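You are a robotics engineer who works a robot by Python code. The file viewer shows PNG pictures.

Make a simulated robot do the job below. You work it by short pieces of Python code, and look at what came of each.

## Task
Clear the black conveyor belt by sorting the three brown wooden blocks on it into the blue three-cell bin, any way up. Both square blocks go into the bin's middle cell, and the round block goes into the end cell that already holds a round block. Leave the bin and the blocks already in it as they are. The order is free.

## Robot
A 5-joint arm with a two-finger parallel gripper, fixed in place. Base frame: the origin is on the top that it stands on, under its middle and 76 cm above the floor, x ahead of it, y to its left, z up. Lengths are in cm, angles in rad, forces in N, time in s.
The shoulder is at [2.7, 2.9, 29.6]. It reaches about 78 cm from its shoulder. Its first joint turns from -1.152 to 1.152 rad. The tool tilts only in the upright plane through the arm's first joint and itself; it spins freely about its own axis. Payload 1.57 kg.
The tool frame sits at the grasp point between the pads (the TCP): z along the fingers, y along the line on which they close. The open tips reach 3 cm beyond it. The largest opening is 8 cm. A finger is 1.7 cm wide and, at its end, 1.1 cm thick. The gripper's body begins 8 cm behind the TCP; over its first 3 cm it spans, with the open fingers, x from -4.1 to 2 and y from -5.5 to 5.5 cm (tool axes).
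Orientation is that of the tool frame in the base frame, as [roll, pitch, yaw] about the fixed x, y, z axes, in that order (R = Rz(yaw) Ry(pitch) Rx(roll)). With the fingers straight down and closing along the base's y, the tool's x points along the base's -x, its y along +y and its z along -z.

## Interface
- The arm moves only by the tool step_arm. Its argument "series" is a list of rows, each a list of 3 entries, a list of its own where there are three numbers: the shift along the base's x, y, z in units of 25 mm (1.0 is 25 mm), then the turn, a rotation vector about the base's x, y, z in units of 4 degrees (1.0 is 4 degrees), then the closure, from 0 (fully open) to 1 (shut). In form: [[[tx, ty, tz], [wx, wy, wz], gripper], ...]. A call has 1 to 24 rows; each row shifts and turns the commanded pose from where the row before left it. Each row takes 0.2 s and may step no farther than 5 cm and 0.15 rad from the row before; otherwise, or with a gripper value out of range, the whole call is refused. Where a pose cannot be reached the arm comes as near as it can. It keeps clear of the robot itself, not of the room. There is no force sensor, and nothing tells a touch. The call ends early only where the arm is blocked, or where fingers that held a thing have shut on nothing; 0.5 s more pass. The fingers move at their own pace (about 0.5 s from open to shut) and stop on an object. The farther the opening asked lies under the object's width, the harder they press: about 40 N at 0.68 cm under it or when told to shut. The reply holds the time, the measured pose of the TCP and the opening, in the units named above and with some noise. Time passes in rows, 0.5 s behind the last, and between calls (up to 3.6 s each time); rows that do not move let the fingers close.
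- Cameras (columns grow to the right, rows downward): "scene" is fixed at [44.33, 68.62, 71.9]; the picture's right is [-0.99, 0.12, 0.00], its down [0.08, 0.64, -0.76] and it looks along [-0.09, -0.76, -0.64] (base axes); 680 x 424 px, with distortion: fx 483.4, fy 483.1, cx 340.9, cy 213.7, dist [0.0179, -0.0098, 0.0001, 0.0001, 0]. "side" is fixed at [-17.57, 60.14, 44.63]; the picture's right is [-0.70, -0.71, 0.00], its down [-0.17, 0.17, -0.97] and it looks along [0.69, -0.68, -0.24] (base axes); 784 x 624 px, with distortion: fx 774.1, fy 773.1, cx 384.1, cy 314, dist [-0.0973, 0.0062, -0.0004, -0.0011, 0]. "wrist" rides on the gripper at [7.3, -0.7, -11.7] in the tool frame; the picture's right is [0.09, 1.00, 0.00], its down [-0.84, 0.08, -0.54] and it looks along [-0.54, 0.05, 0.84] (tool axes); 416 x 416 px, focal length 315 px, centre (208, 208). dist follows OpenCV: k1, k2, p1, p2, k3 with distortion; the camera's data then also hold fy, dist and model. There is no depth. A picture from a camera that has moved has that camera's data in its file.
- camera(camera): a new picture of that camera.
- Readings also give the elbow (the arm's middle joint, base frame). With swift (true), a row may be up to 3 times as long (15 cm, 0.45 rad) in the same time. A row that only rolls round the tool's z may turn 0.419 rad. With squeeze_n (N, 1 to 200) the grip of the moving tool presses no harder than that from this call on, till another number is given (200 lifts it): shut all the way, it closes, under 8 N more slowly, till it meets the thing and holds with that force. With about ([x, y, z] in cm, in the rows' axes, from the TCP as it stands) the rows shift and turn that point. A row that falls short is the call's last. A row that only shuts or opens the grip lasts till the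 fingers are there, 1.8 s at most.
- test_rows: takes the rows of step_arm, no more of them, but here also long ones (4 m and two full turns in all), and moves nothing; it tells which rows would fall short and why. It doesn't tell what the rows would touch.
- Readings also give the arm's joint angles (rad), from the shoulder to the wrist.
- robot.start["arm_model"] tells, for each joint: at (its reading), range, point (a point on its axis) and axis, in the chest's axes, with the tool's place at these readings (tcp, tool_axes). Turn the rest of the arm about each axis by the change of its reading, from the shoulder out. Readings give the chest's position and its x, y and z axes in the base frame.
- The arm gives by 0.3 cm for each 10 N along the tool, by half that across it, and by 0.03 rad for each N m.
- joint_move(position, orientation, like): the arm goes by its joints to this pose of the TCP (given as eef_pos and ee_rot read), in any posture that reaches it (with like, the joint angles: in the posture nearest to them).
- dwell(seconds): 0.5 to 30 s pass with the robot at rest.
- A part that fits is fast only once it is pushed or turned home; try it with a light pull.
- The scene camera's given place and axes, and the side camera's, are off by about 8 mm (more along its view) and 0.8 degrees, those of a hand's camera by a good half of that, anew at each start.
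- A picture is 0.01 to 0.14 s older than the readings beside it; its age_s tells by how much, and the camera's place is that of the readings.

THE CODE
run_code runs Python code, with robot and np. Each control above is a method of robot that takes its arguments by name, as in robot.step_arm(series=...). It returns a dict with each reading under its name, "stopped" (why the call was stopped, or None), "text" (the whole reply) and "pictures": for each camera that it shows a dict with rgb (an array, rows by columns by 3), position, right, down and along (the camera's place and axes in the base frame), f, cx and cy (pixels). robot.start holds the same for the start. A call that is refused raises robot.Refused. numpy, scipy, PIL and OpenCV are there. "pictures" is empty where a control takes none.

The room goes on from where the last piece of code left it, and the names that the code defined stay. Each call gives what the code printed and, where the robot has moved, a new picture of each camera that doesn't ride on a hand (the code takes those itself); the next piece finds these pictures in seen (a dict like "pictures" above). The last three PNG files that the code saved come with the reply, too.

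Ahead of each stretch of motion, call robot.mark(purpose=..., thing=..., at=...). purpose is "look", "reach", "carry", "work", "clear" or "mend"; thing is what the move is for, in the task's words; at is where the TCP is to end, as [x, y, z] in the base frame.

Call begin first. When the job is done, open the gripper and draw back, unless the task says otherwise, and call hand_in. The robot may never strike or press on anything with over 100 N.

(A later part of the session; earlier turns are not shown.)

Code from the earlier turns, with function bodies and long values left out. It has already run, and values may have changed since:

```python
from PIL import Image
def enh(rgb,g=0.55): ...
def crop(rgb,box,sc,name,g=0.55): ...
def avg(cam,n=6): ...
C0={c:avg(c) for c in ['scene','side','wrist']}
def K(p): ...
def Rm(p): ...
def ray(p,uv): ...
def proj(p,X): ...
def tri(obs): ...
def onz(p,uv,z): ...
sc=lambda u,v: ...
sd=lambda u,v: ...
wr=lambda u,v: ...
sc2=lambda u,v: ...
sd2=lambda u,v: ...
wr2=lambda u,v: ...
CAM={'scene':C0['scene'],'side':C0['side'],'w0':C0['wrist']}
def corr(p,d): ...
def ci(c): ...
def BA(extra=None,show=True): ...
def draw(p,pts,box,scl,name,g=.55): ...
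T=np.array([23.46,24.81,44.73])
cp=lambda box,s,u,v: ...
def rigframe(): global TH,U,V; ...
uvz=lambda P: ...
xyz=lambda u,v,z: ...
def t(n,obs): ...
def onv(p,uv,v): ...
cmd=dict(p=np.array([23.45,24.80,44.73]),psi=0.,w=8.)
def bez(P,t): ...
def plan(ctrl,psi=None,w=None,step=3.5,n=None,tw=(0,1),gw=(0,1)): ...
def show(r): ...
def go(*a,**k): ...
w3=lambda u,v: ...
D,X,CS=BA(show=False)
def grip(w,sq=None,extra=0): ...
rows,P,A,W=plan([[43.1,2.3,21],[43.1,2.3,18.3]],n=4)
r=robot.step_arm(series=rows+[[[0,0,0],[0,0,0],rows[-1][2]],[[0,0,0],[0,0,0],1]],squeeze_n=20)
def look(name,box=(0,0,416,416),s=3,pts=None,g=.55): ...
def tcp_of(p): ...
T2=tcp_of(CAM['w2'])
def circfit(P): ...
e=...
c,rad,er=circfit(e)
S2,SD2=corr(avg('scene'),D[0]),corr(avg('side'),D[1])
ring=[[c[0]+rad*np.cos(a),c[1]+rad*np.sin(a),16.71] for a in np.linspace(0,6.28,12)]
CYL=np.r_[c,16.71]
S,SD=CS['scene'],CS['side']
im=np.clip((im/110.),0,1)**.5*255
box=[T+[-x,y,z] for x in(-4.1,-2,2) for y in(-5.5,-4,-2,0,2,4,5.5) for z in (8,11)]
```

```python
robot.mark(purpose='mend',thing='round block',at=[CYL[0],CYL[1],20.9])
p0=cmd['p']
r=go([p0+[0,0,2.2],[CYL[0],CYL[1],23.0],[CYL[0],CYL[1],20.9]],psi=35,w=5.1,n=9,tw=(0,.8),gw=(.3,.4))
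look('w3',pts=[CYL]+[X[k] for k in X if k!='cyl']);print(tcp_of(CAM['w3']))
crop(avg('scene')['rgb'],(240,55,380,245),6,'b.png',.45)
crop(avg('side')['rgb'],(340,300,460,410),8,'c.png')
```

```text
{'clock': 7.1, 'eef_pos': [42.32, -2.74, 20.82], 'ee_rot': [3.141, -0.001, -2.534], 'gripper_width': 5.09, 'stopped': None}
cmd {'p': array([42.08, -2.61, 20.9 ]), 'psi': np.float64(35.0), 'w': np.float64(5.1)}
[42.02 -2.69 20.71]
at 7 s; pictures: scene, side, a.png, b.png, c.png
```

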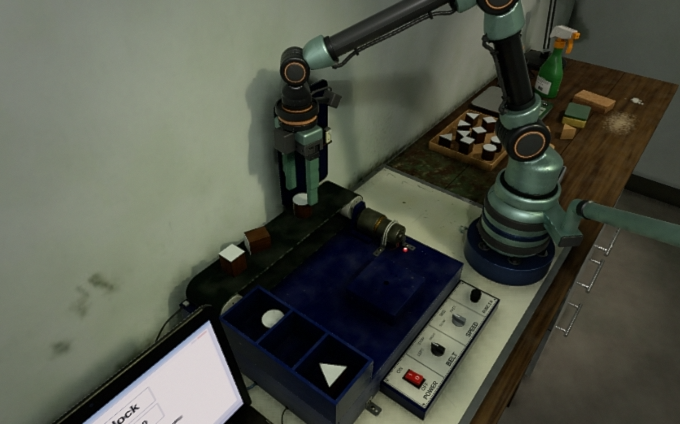

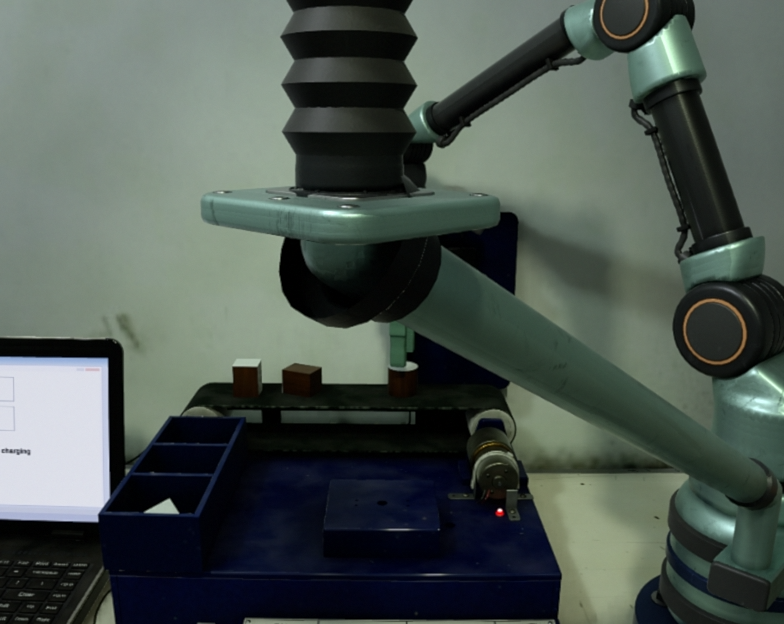

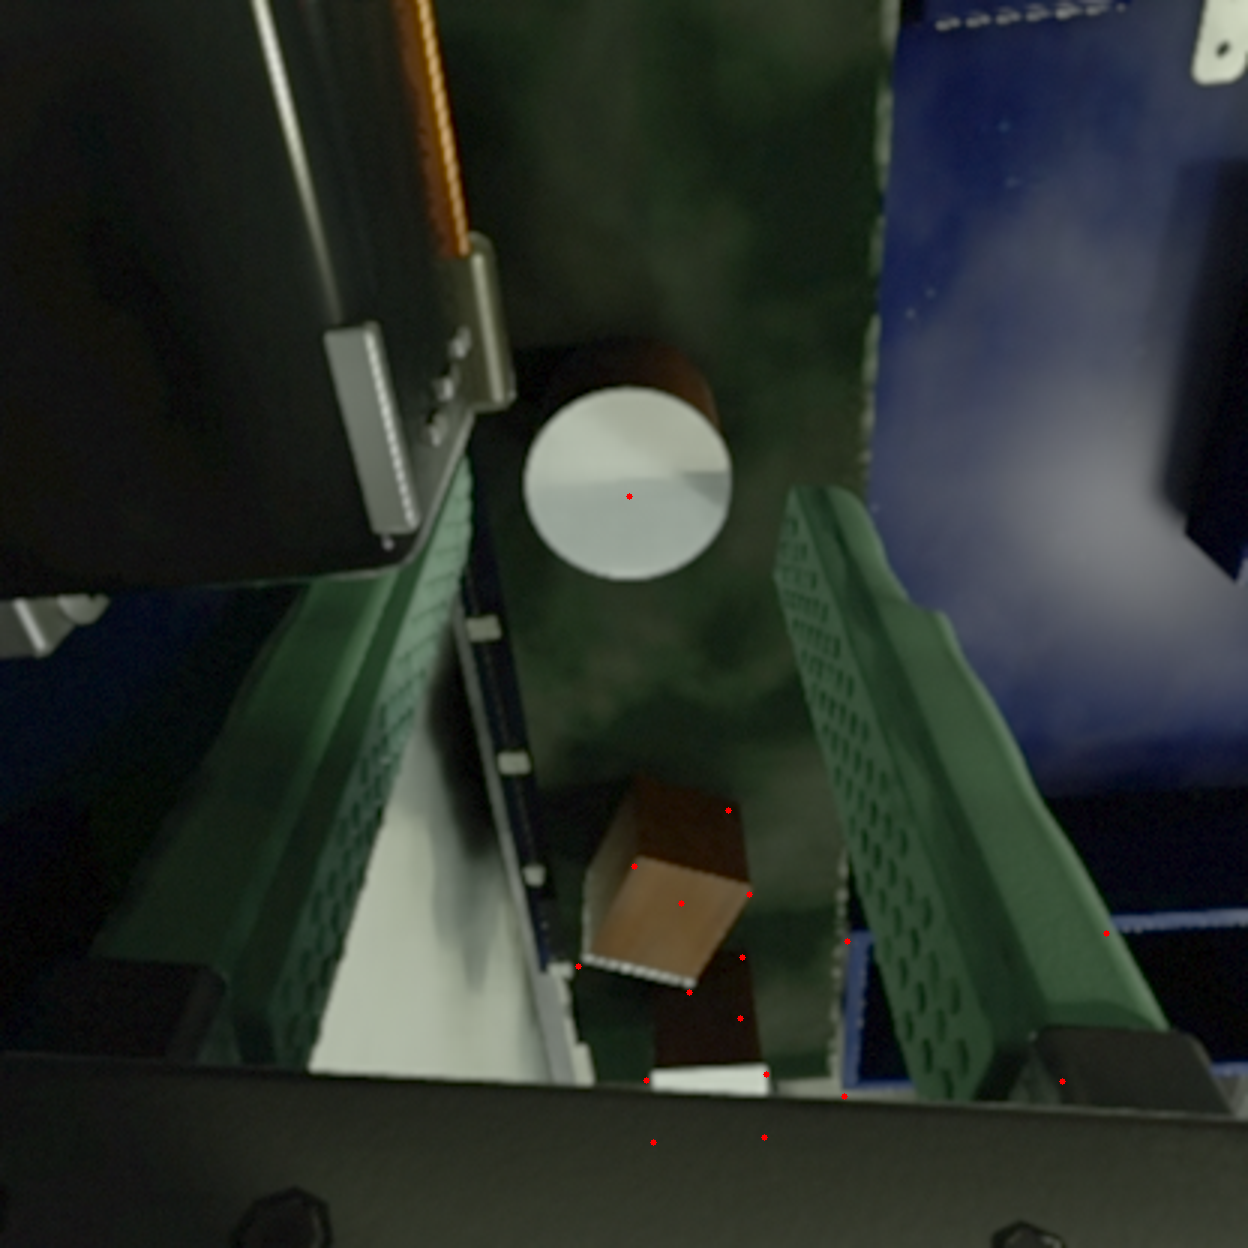

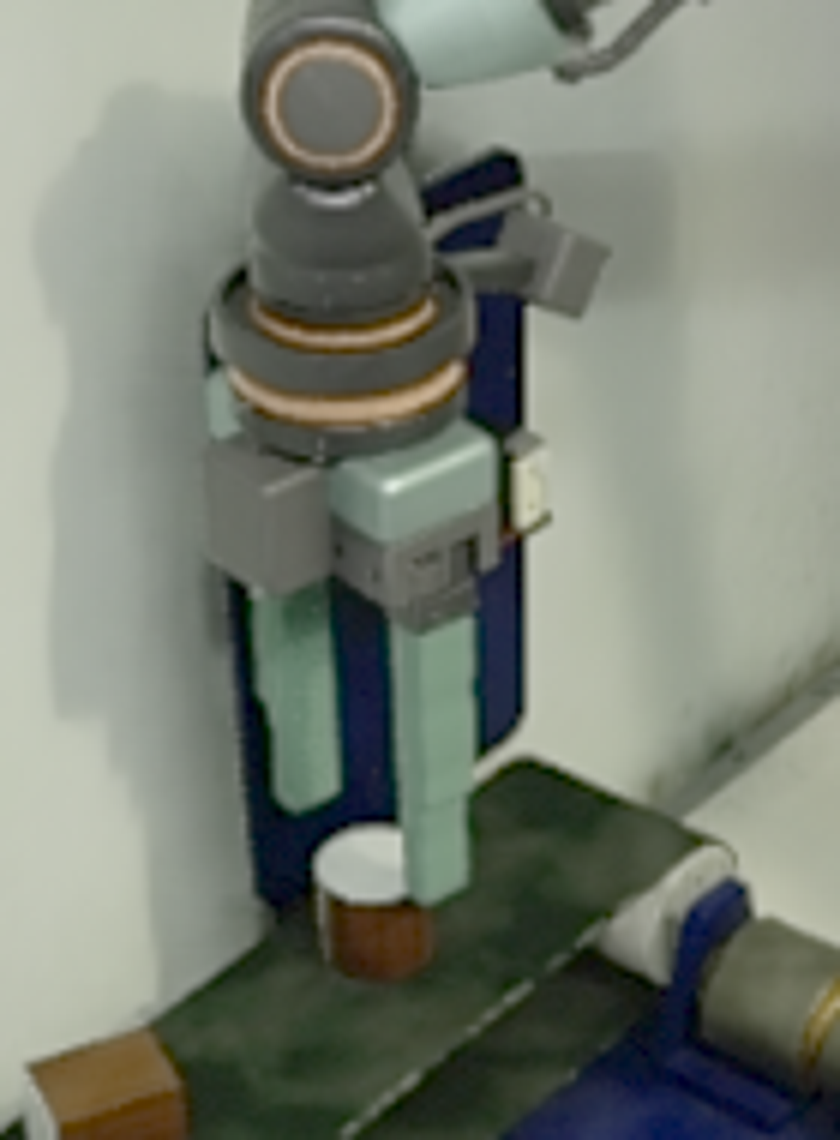

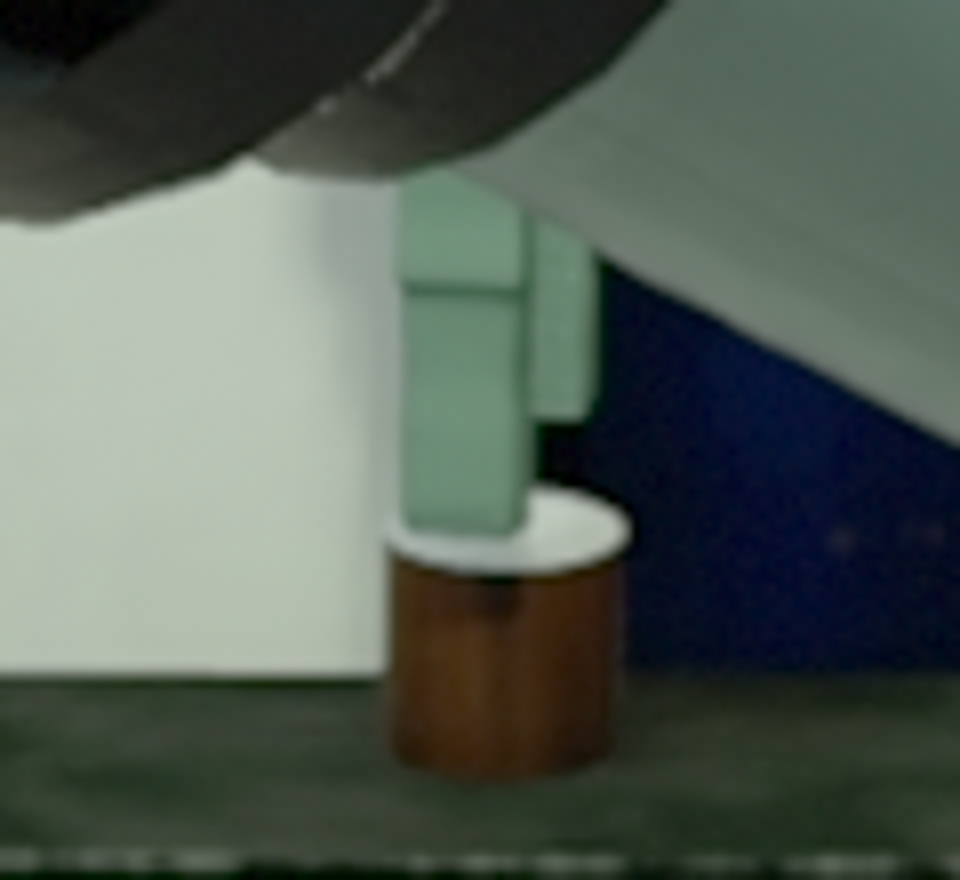

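```python
z15=lambda u,v:cp((280,100),15,u,v)
t('strip near',[(S,z15(478,598)),(CS['w3'],w3(395,530))])
t('strip far',[(S,z15(560,542)),(CS['w3'],w3(352,328))])
t('foot',[(S,z15(510,797)),(CS['w3'],w3(508,400))])
t('screw',[(S,z15(378,655)),(CS['w3'],w3(85,603))])
t('bracket',[(S,z15(285,592)),(CS['w3'],w3(42,652))])
print('cam',uvz(CS['w3']['position']))
e=[onz(CS['w3'],w3(*q),16.71) for q in [(524,482),(732,482),(628,387),(628,579)]]
c,rad,er=circfit(e);print(c,rad,er,c-tcp_of(CAM['w3'])[:2])
print([robot.camera(camera='wrist')['pictures']['wrist']['position'] for _ in range(4)])
```

```text
strip near [39.78 -6.61 26.78] [ 23.41 -32.84  26.78] [array([0.8, 0.5]), array([-8. ,  5.8])]
strip far [38.76 -7.4  27.05] [ 22.13 -32.67  27.05] [array([0.6, 0.3]), array([-6.7,  5. ])]
foot [39.53 -6.23 24.26] [ 23.5  -32.39  24.26] [array([0.6, 0.2]), array([-3.7,  3. ])]
screw [41.41 -7.62 25.97] [ 23.84 -34.7   25.97] [array([-1.8, -1.8]), array([ 21.4, -11.5])]
bracket [42.18 -7.86 26.37] [ 24.22 -35.42  26.37] [array([-0., -0.]), array([ 0.2, -0.1])]
cam [ 20.91 -31.12  31.74]
[41.98 -2.72] 1.7951851955898537 0.0014772562016432081 [-0.04 -0.03]
[array([36.48, -7.49, 32.34]), array([36.48, -7.49, 32.34]), array([36.48, -7.49, 32.34]), array([36.48, -7.49, 32.34])]
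at 7 s; pictures: none, as the robot has not moved
```

```python
def down_grip(d,n=3):
    rows,P,A,W=plan([cmd['p']+[d[0],d[1],d[2]*.3],cmd['p']+d],n=n)
    r=robot.step_arm(series=rows+[[[0,0,0],[0,0,0],1]],squeeze_n=20);show(r)
    if r['stopped']: raise RuntimeError(r['text'])
    cmd.update(p=P[-1],w=0);return r
robot.mark(purpose='reach',thing='round block',at=[42.1,-2.65,18.15])
r=down_grip(np.array([0,0,-2.6]))
look('w4',pts=[CYL]);print(tcp_of(CAM['w4']))
crop(avg('side')['rgb'],(340,300,460,410),8,'c.png')
```

```text
{'clock': 9.1, 'eef_pos': [42.3, -2.67, 18.31], 'ee_rot': [3.141, 0.001, -2.534], 'gripper_width': 3.36, 'stopped': None}
[42.1  -2.58 18.29]
at 9 s; pictures: scene, side, a.png, c.png
```

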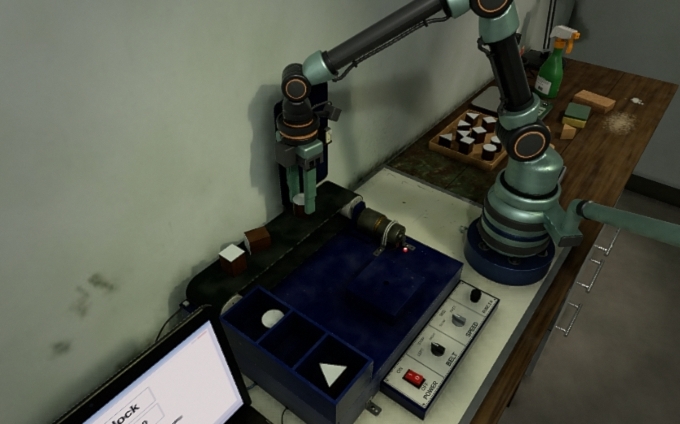

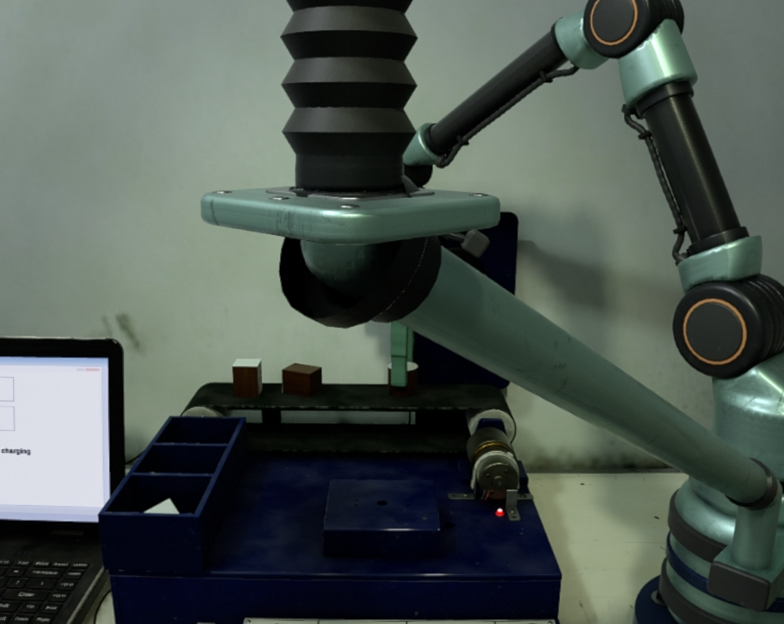

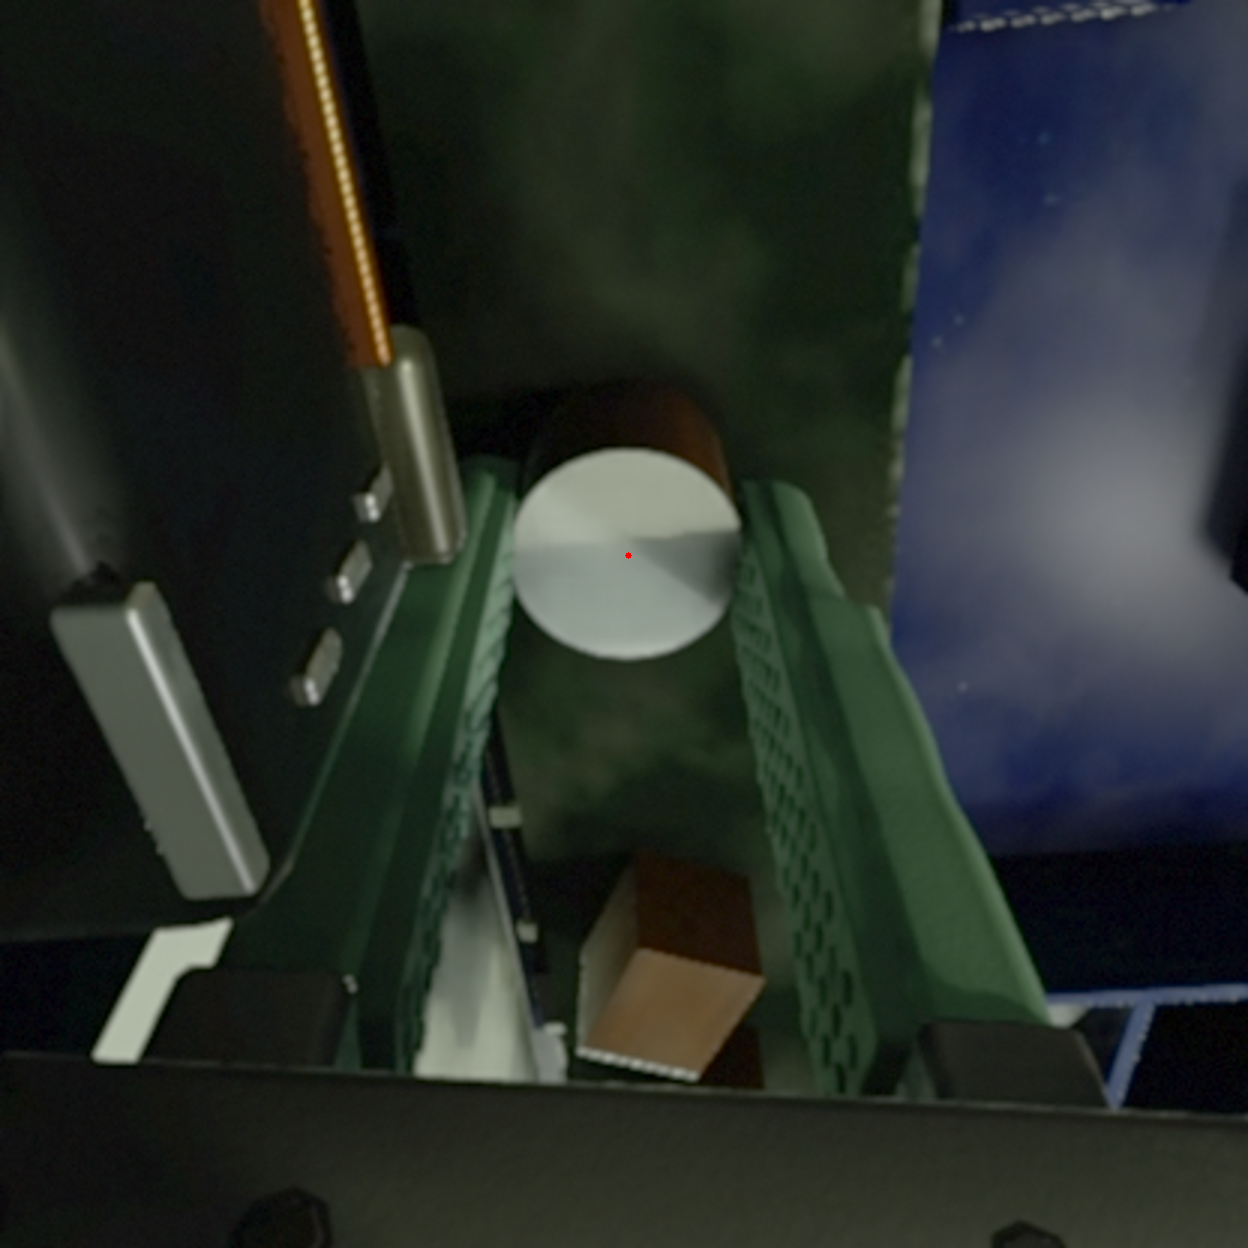

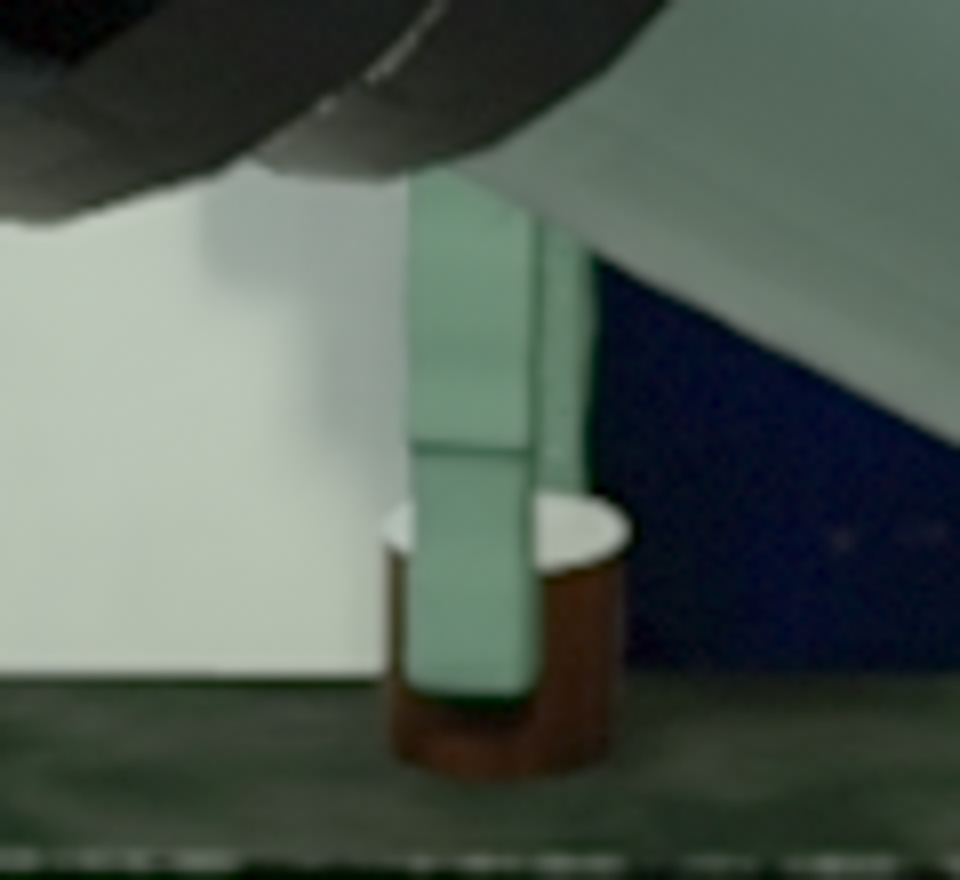

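```python
OFF=np.array([0.15,0,-0.05])
robot.mark(purpose='carry',thing='round block',at=xyz(51.3,-22.5,12.1).tolist())
p0=cmd['p']
ctrl=[p0+[0,0,5.5],xyz(30,-21,23.5),xyz(50,-22.5,23),xyz(51.3,-22.5,19)-OFF]
rows,P,A,W=plan(ctrl,psi=45.1,step=3.6,tw=(.3,.9));print(np.array([uvz(p) for p in P]))
r=go(ctrl,psi=45.1,step=3.6,tw=(.3,.9))
look('w5',g=.4);print(uvz(tcp_of(CAM['w5'])),uvz(np.array(r['eef_pos'])))
crop(avg('scene')['rgb'],(180,180,340,380),5,'b.png',.45)
crop(avg('side')['rgb'],(90,320,290,520),5,'c.png',.45)
```

```text
[[ 27.86 -31.64  18.3 ]
 [ 27.87 -31.6   18.8 ]
 [ 28.02 -31.15  20.08]
 [ 28.78 -29.78  21.46]
 [ 30.45 -27.91  22.35]
 [ 32.92 -26.13  22.77]
 [ 35.9  -24.69  22.84]
 [ 39.13 -23.64  22.68]
 [ 42.35 -22.96  22.32]
 [ 45.36 -22.58  21.81]
 [ 47.95 -22.42  21.15]
 [ 49.89 -22.39  20.35]
 [ 50.97 -22.4   19.49]
 [ 51.19 -22.39  19.05]]
{'clock': 12.2, 'eef_pos': [52.09, 20.46, 19.15], 'ee_rot': [3.141, 0.001, -2.357], 'gripper_width': 3.36, 'stopped': None}
cmd {'p': array([52.01, 20.44, 19.05]), 'psi': np.float64(45.1), 'w': np.float64(0.0)}
[ 51.08 -22.33  18.97] [ 51.27 -22.44  19.15]
at 12 s; pictures: scene, side, a.png, b.png, c.png
```

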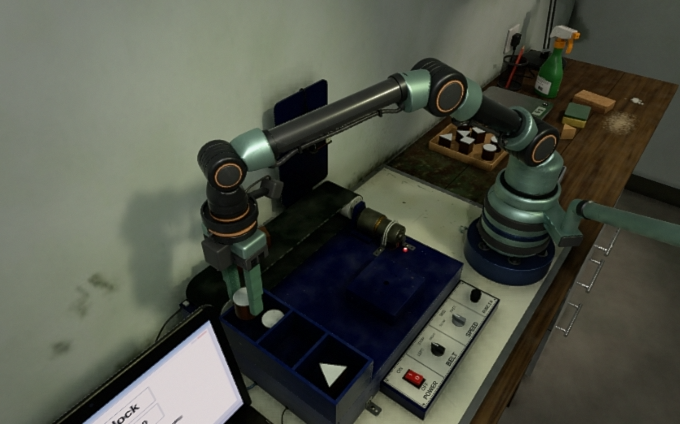

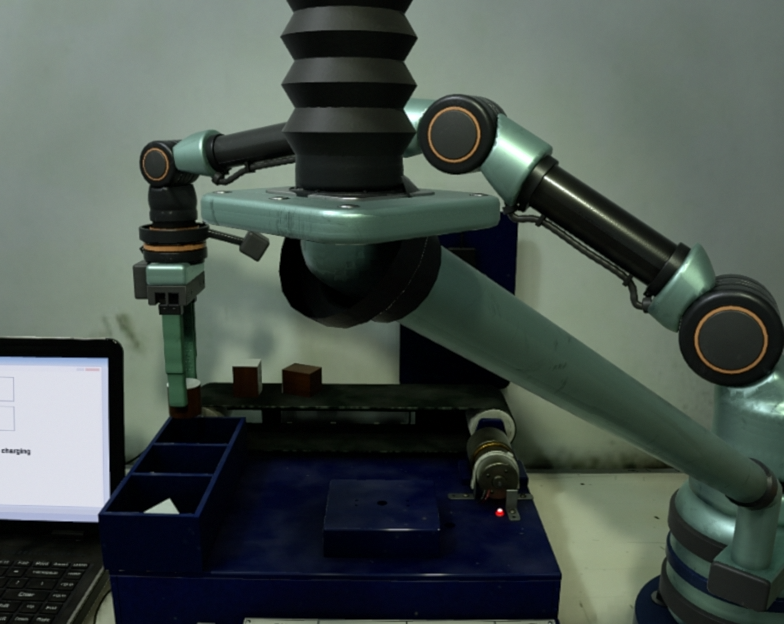

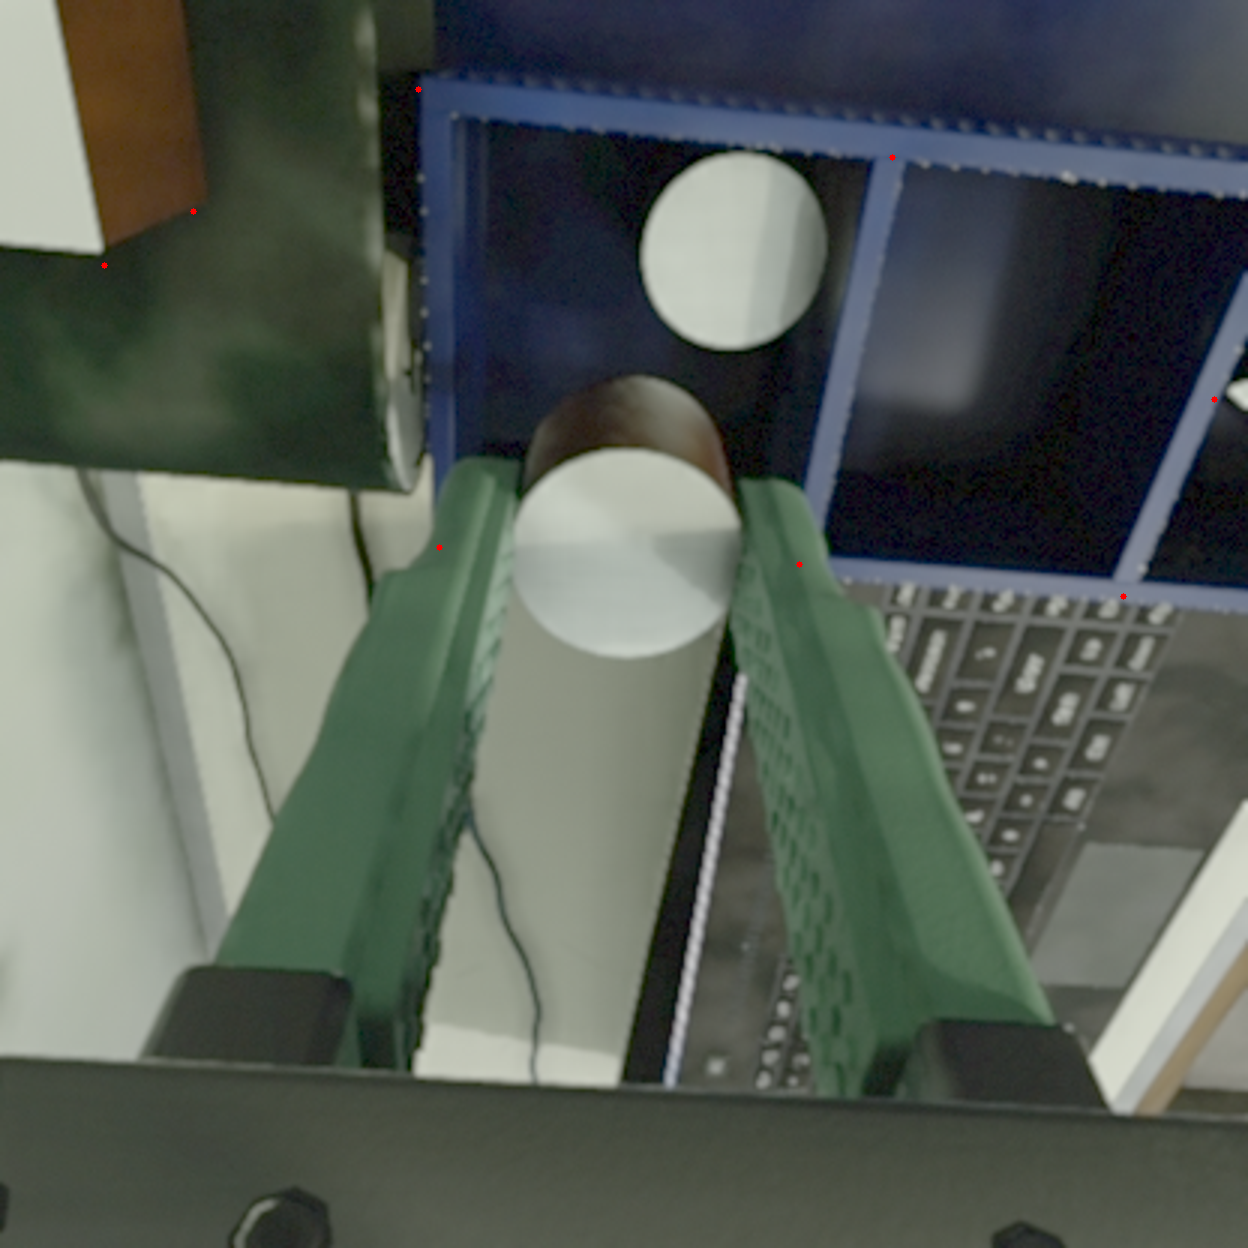

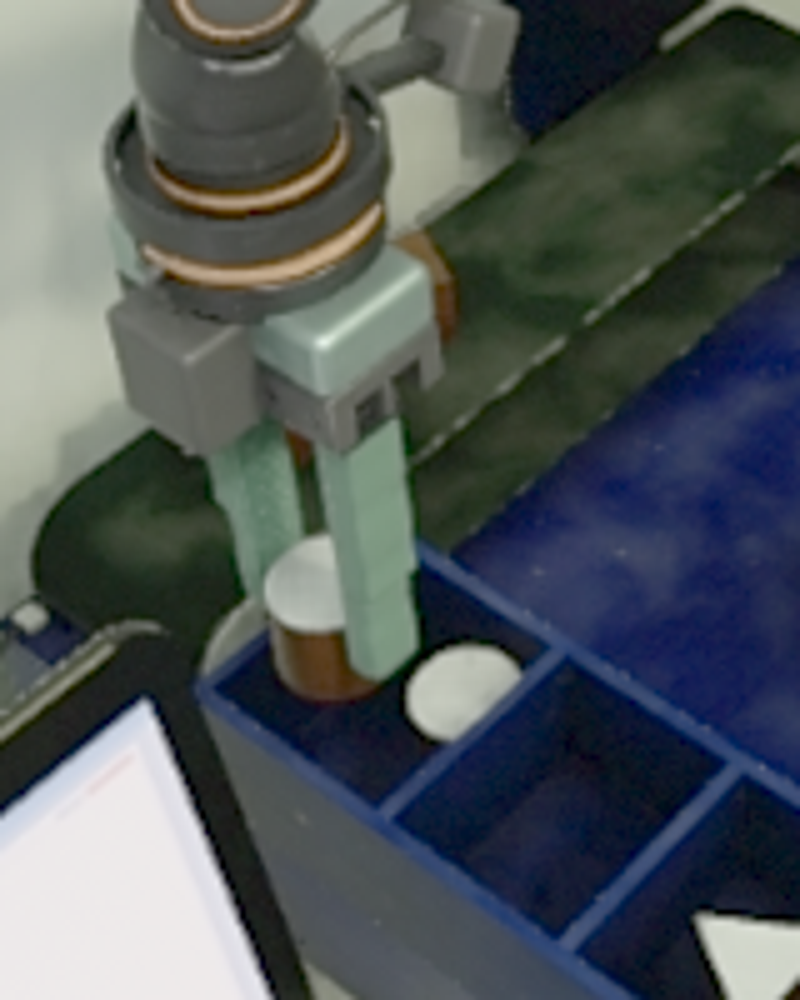

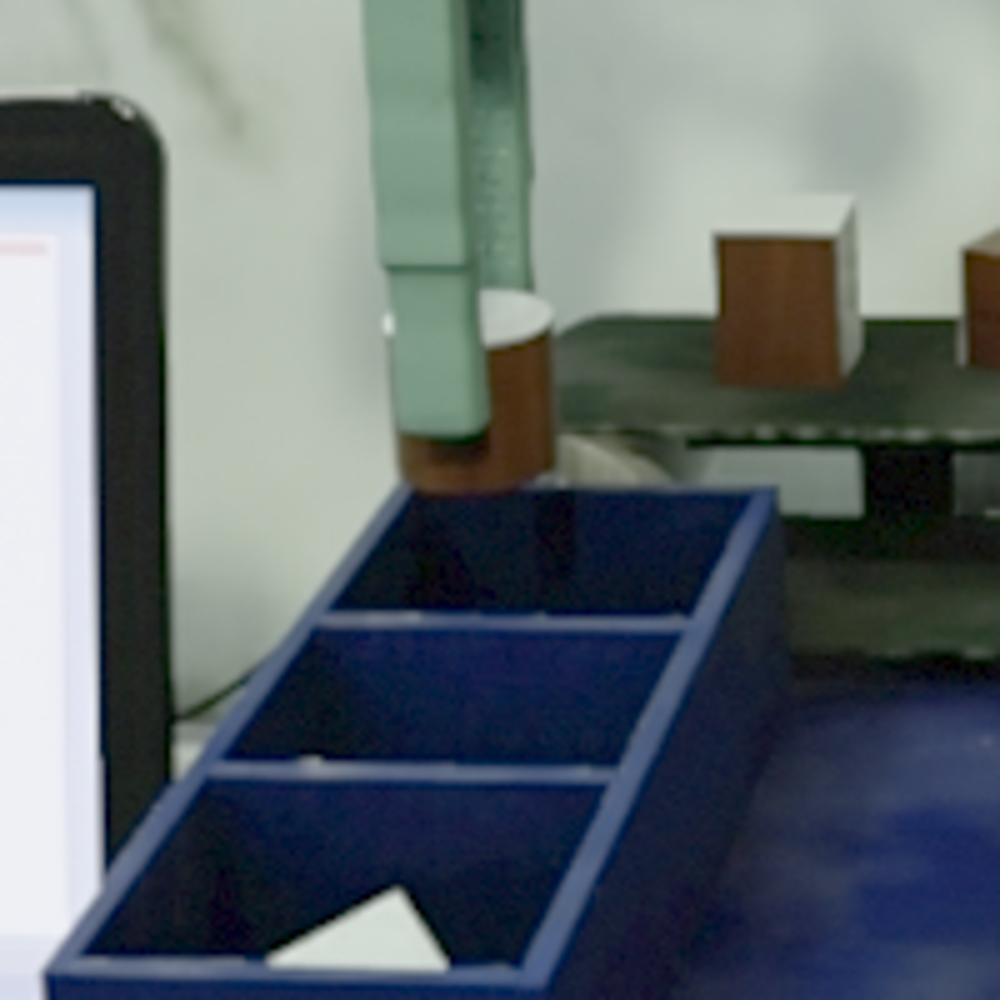

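```python
p=CS['w5'];T5=tcp_of(CAM['w5'])
for zr in (12.2,12.35):
  print('rim',zr)
  for n,q in dict(Bout=(420,84),Bin=(455,118),endin=(455,440),endout=(430,440),d1a=(873,157),d1a2=(806,475),d1b=(903,162),d1b2=(829,520),nearin=(1200,192),nearout=(1200,155),farin=(850,559),farin2=(1112,577),farout=(1112,597),d2a=(1246,272),d2a2=(1115,574),d2b=(1143,578)).items():
    print(n,uvz(onz(p,w3(*q),zr)),end='; ')
  print()
for z in (10.2,10.5,10.8):
    c,rad,er=circfit([uvz(onz(p,w3(*q),z)) for q in [(640,258),(827,243),(742,151),(728,351)]]);print(z,c,rad,er)
t('old',[(S,cp((180,180),5,466,693)),(p,w3(733,253)),(CS['w0'],wr2(692,405))])
c,rad,er=circfit([uvz(onz(p,w3(*q),T5[2]-1.58)) for q in [(513,552),(741,545),(628,448),(628,658)]]);print('held',c,rad,er,uvz(T5))
print('finger outer',uvz(onz(p,w3(452,470),T5[2]-2.9)),uvz(onz(p,w3(806,495),T5[2]-2.9)))
crop(CAM['w5']['rgb'],(130,20,416,220),4,'a.png',.3)
```

```text
rim 12.2
Bout [ 45.44 -26.27  12.2 ]; Bin [ 45.89 -25.7   12.2 ]; endin [ 51.57 -25.73  12.2 ]; endout [ 51.61 -26.23  12.2 ]; d1a [ 45.82 -18.64  12.2 ]; d1a2 [ 51.67 -18.64  12.2 ]; d1b [ 45.85 -18.12  12.2 ]; d1b2 [ 52.62 -17.97  12.2 ]; nearin [ 45.84 -12.89  12.2 ]; nearout [ 45.28 -13.13  12.2 ]; farin [ 53.49 -17.33  12.2 ]; farin2 [ 53.41 -11.58  12.2 ]; farout [ 53.9 -11.4  12.2]; d2a [ 47.04 -11.51  12.2 ]; d2a2 [ 53.33 -11.54  12.2 ]; d2b [ 53.37 -10.9   12.2 ]; 
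rim 12.35
Bout [ 45.43 -26.24  12.35]; Bin [ 45.87 -25.68  12.35]; endin [ 51.5  -25.71  12.35]; endout [ 51.55 -26.2   12.35]; d1a [ 45.81 -18.68  12.35]; d1a2 [ 51.6  -18.68  12.35]; d1b [ 45.84 -18.16  12.35]; d1b2 [ 52.55 -18.01  12.35]; nearin [ 45.83 -12.98  12.35]; nearout [ 45.27 -13.22  12.35]; farin [ 53.41 -17.38  12.35]; farin2 [ 53.33 -11.68  12.35]; farout [ 53.81 -11.49  12.35]; d2a [ 47.02 -11.61  12.35]; d2a2 [ 53.25 -11.64  12.35]; d2b [ 53.29 -11.01  12.35]; 
10.2 [ 48.01 -20.51] 1.8695788897545174 0.01581519387134178
10.5 [ 47.95 -20.54] 1.841242224319172 0.015575487561008733
10.8 [ 47.9  -20.58] 1.8129055588829392 0.0153357812506734
old [48.49 19.41 10.59] [ 47.99 -20.63  10.59] [array([ 0.4, -0.4]), array([-1.3,  1.9]), array([ 0.1, -0.4])]
held [ 51.12 -22.34] 1.7681020791575328 0.03806943919236593 [ 51.08 -22.33  18.97]
finger outer [ 50.48 -25.19  16.07] [ 50.39 -19.52  16.07]
at 12 s; pictures: a.png
```

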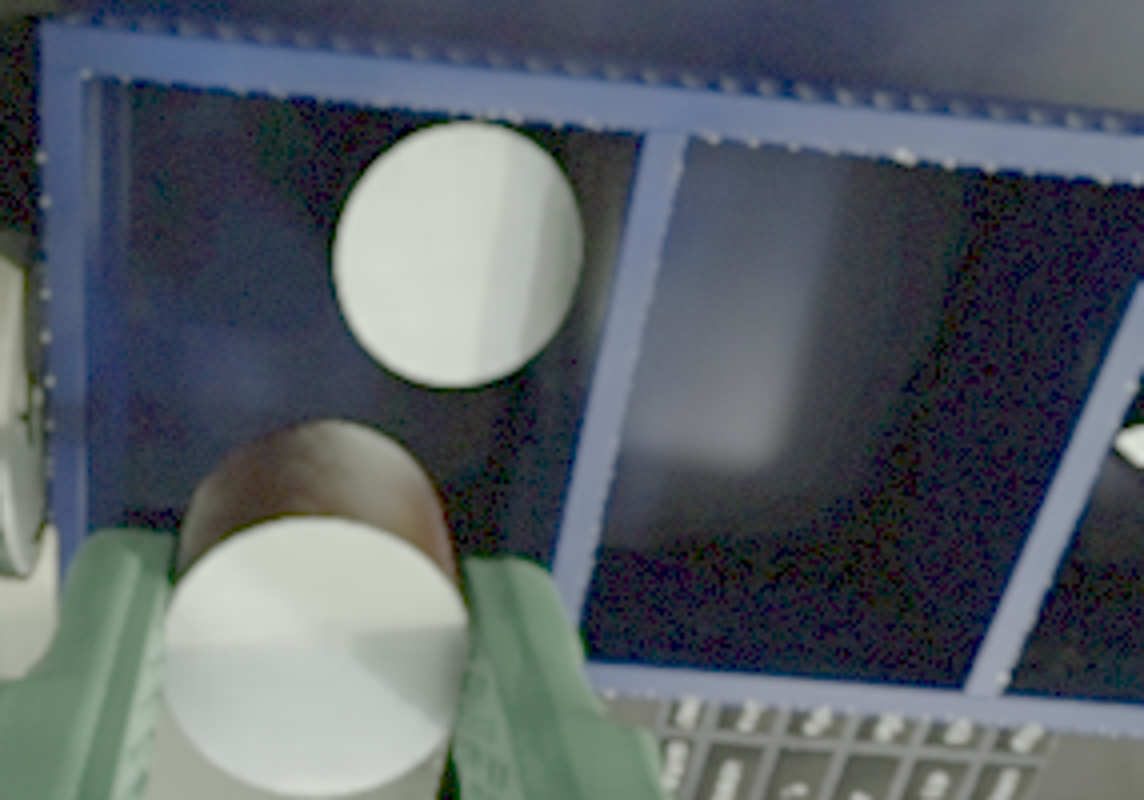

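```python
d=xyz(.2,-.08,0)
robot.mark(purpose='carry',thing='round block',at=(xyz(51.4,-22.5,12.2)).tolist())
r=go([cmd['p']+d+[0,0,-.5],cmd['p']+d+[0,0,-3.2]],n=4)
p=look('w6',g=.4,pts=[X['B']]);T6=tcp_of(CAM['w6']);print(uvz(T6),uvz(np.array(r['eef_pos'])))
crop(avg('scene')['rgb'],(190,250,320,360),8,'b.png',.45)
crop(avg('side')['rgb'],(90,300,290,500),5,'c.png',.45)
```

```text
{'clock': 13.3, 'eef_pos': [52.34, 20.57, 15.76], 'ee_rot': [3.141, 0.001, -2.357], 'gripper_width': 3.36, 'stopped': None}
cmd {'p': array([52.2 , 20.52, 15.85]), 'psi': np.float64(45.1), 'w': np.float64(0.0)}
[ 51.38 -22.58  15.71] [ 51.52 -22.54  15.76]
at 13 s; pictures: scene, side, a.png, b.png, c.png
```

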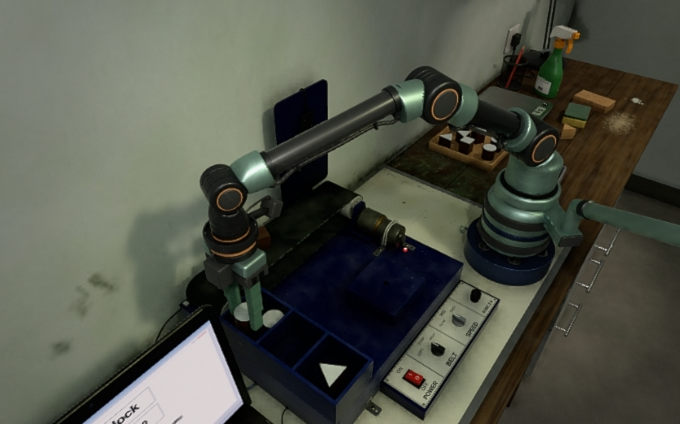

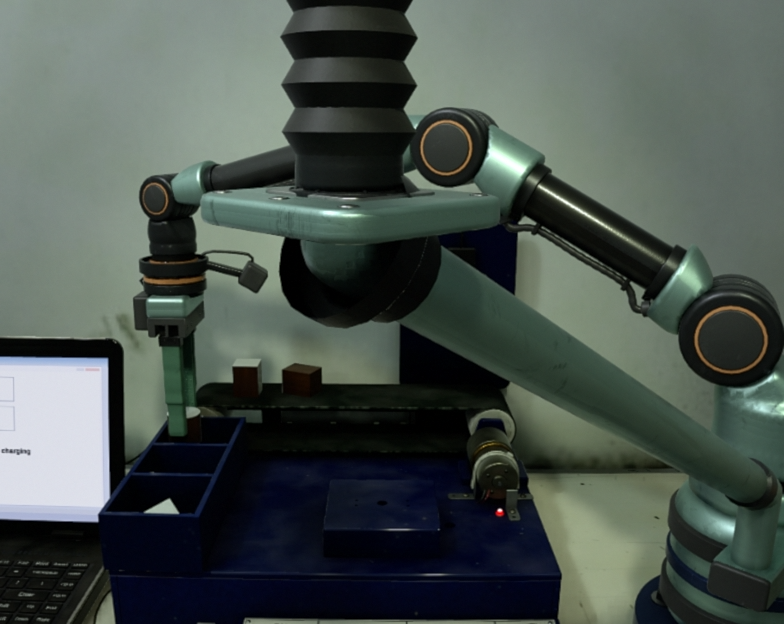

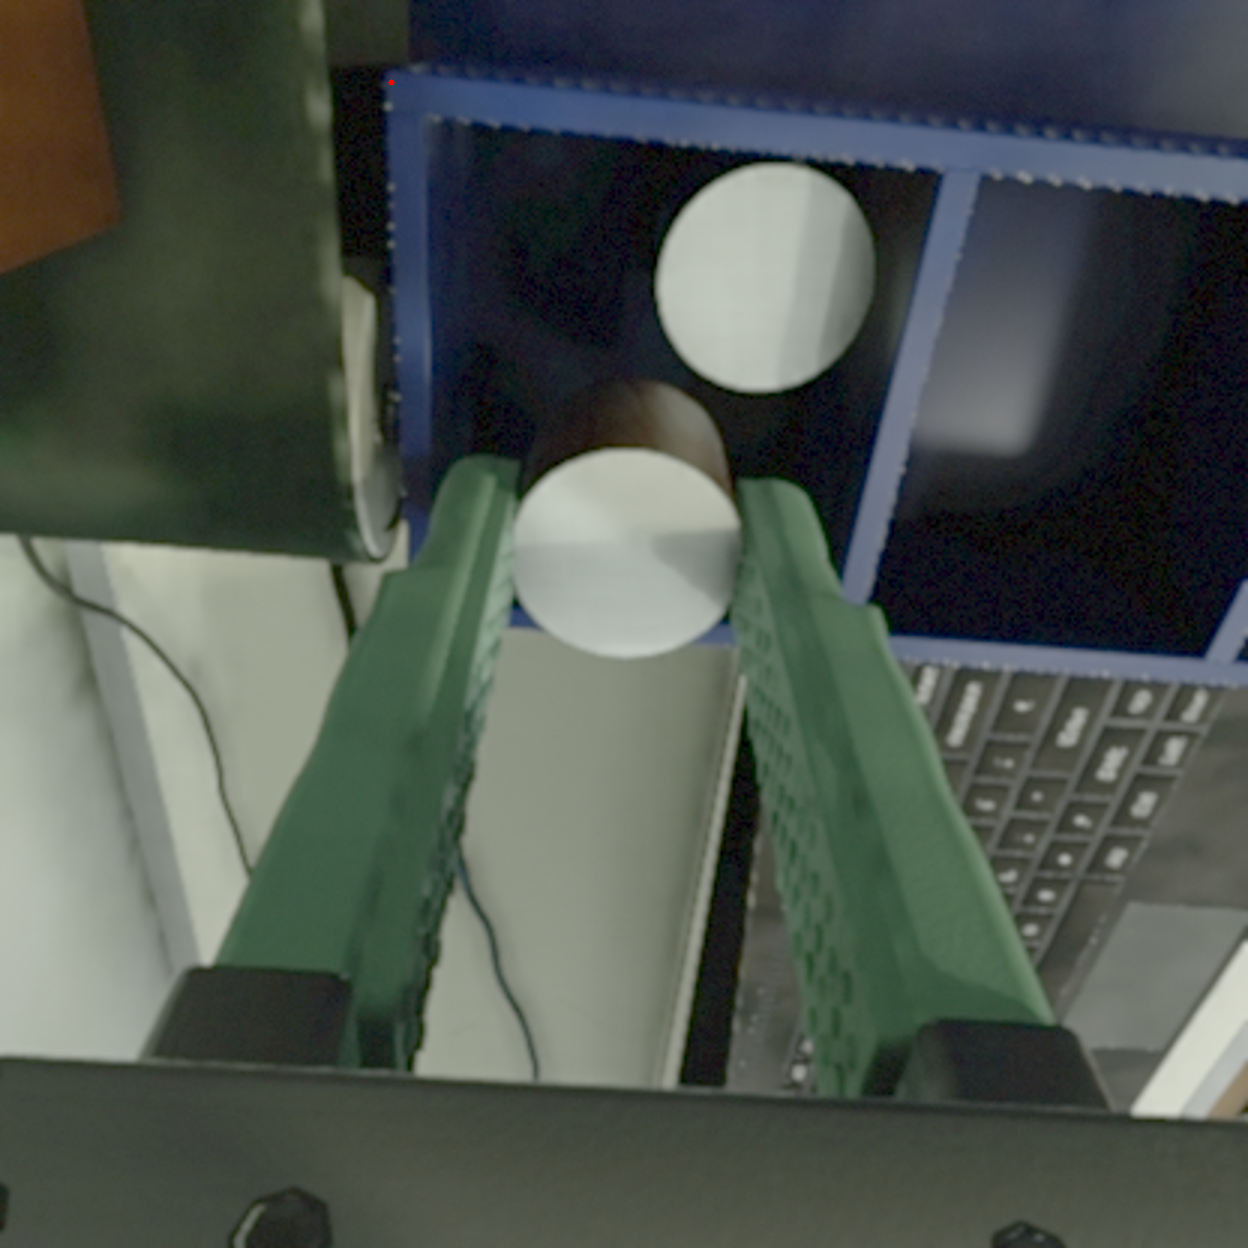

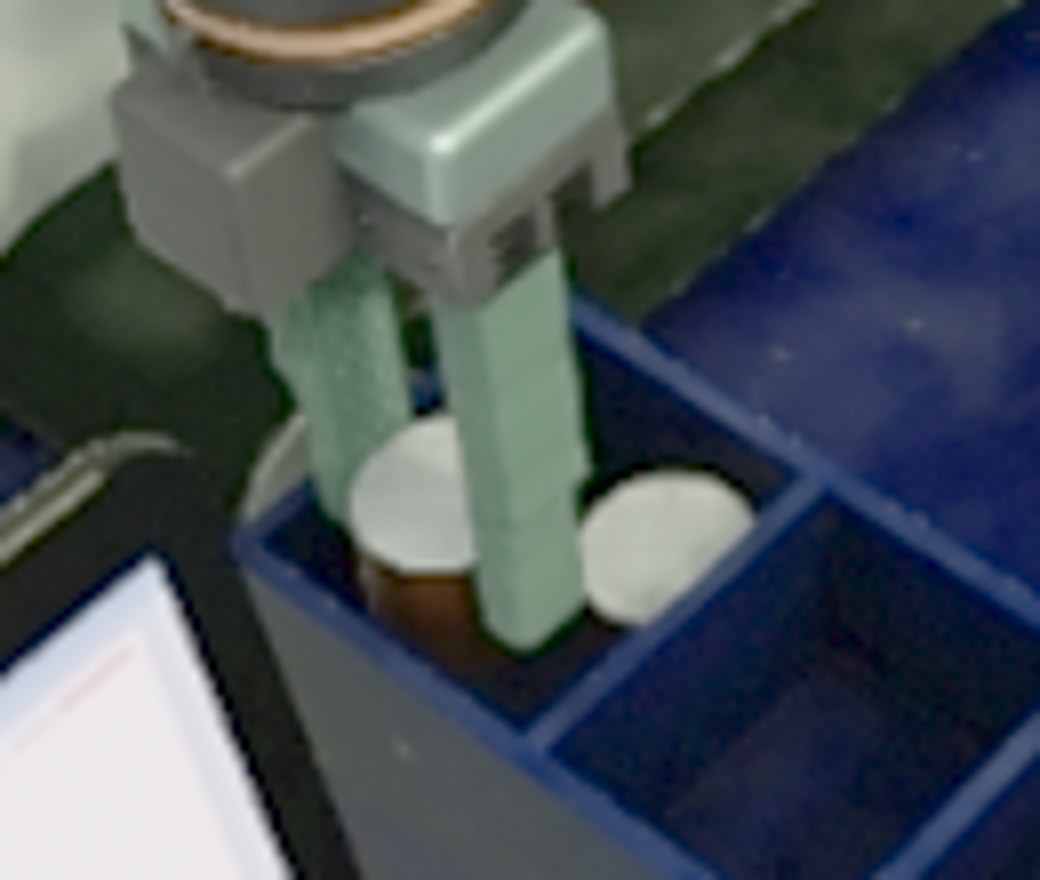

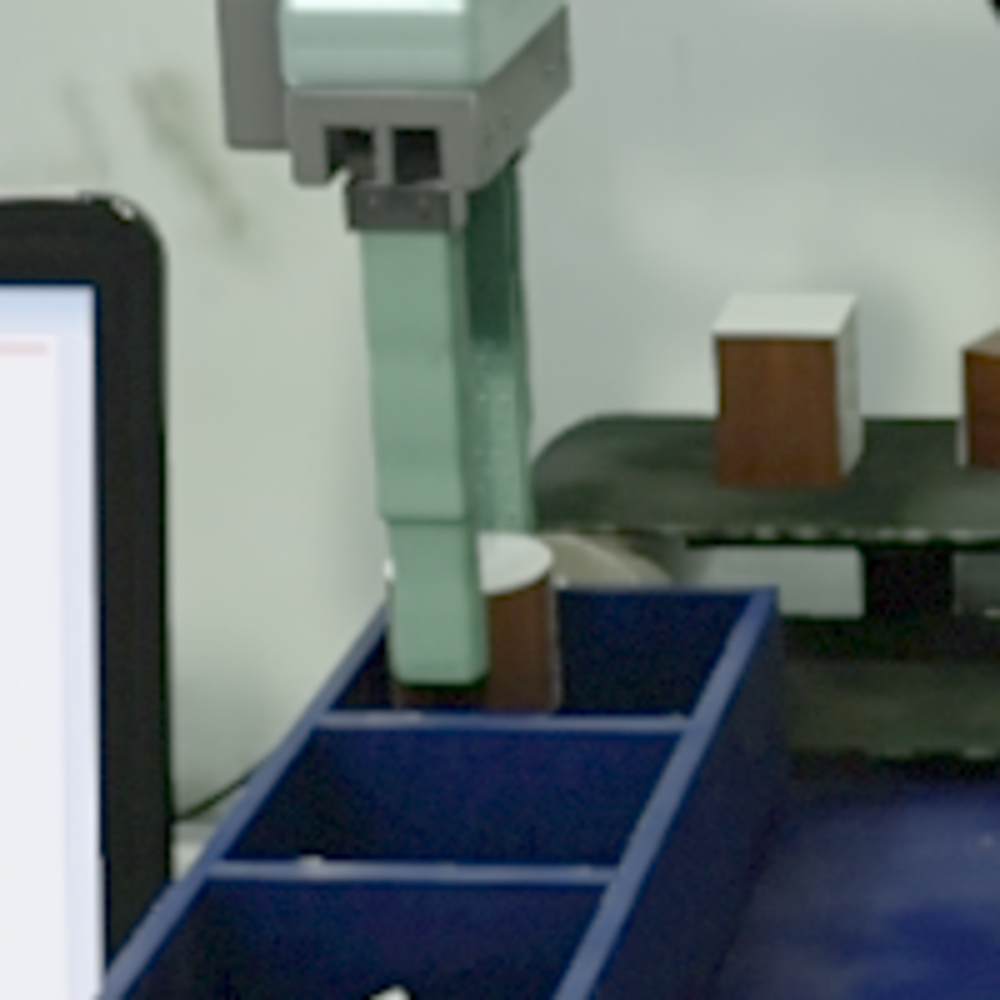

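```python
r=go([cmd['p']+xyz(0,.04,-3.5)],n=5)
p=look('w7',g=.4,pts=[X['B']]);print(uvz(tcp_of(CAM['w7'])),uvz(np.array(r['eef_pos'])))
crop(avg('scene')['rgb'],(190,250,320,360),8,'b.png',.45)
```

```text
{'clock': 14.7, 'eef_pos': [52.37, 20.52, 12.18], 'ee_rot': [3.141, 0.001, -2.357], 'gripper_width': 3.36, 'stopped': None}
cmd {'p': array([52.18, 20.55, 12.35]), 'psi': np.float64(45.1), 'w': np.float64(0.0)}
[ 51.45 -22.41  12.41] [ 51.51 -22.59  12.18]
at 15 s; pictures: scene, side, a.png, b.png
```

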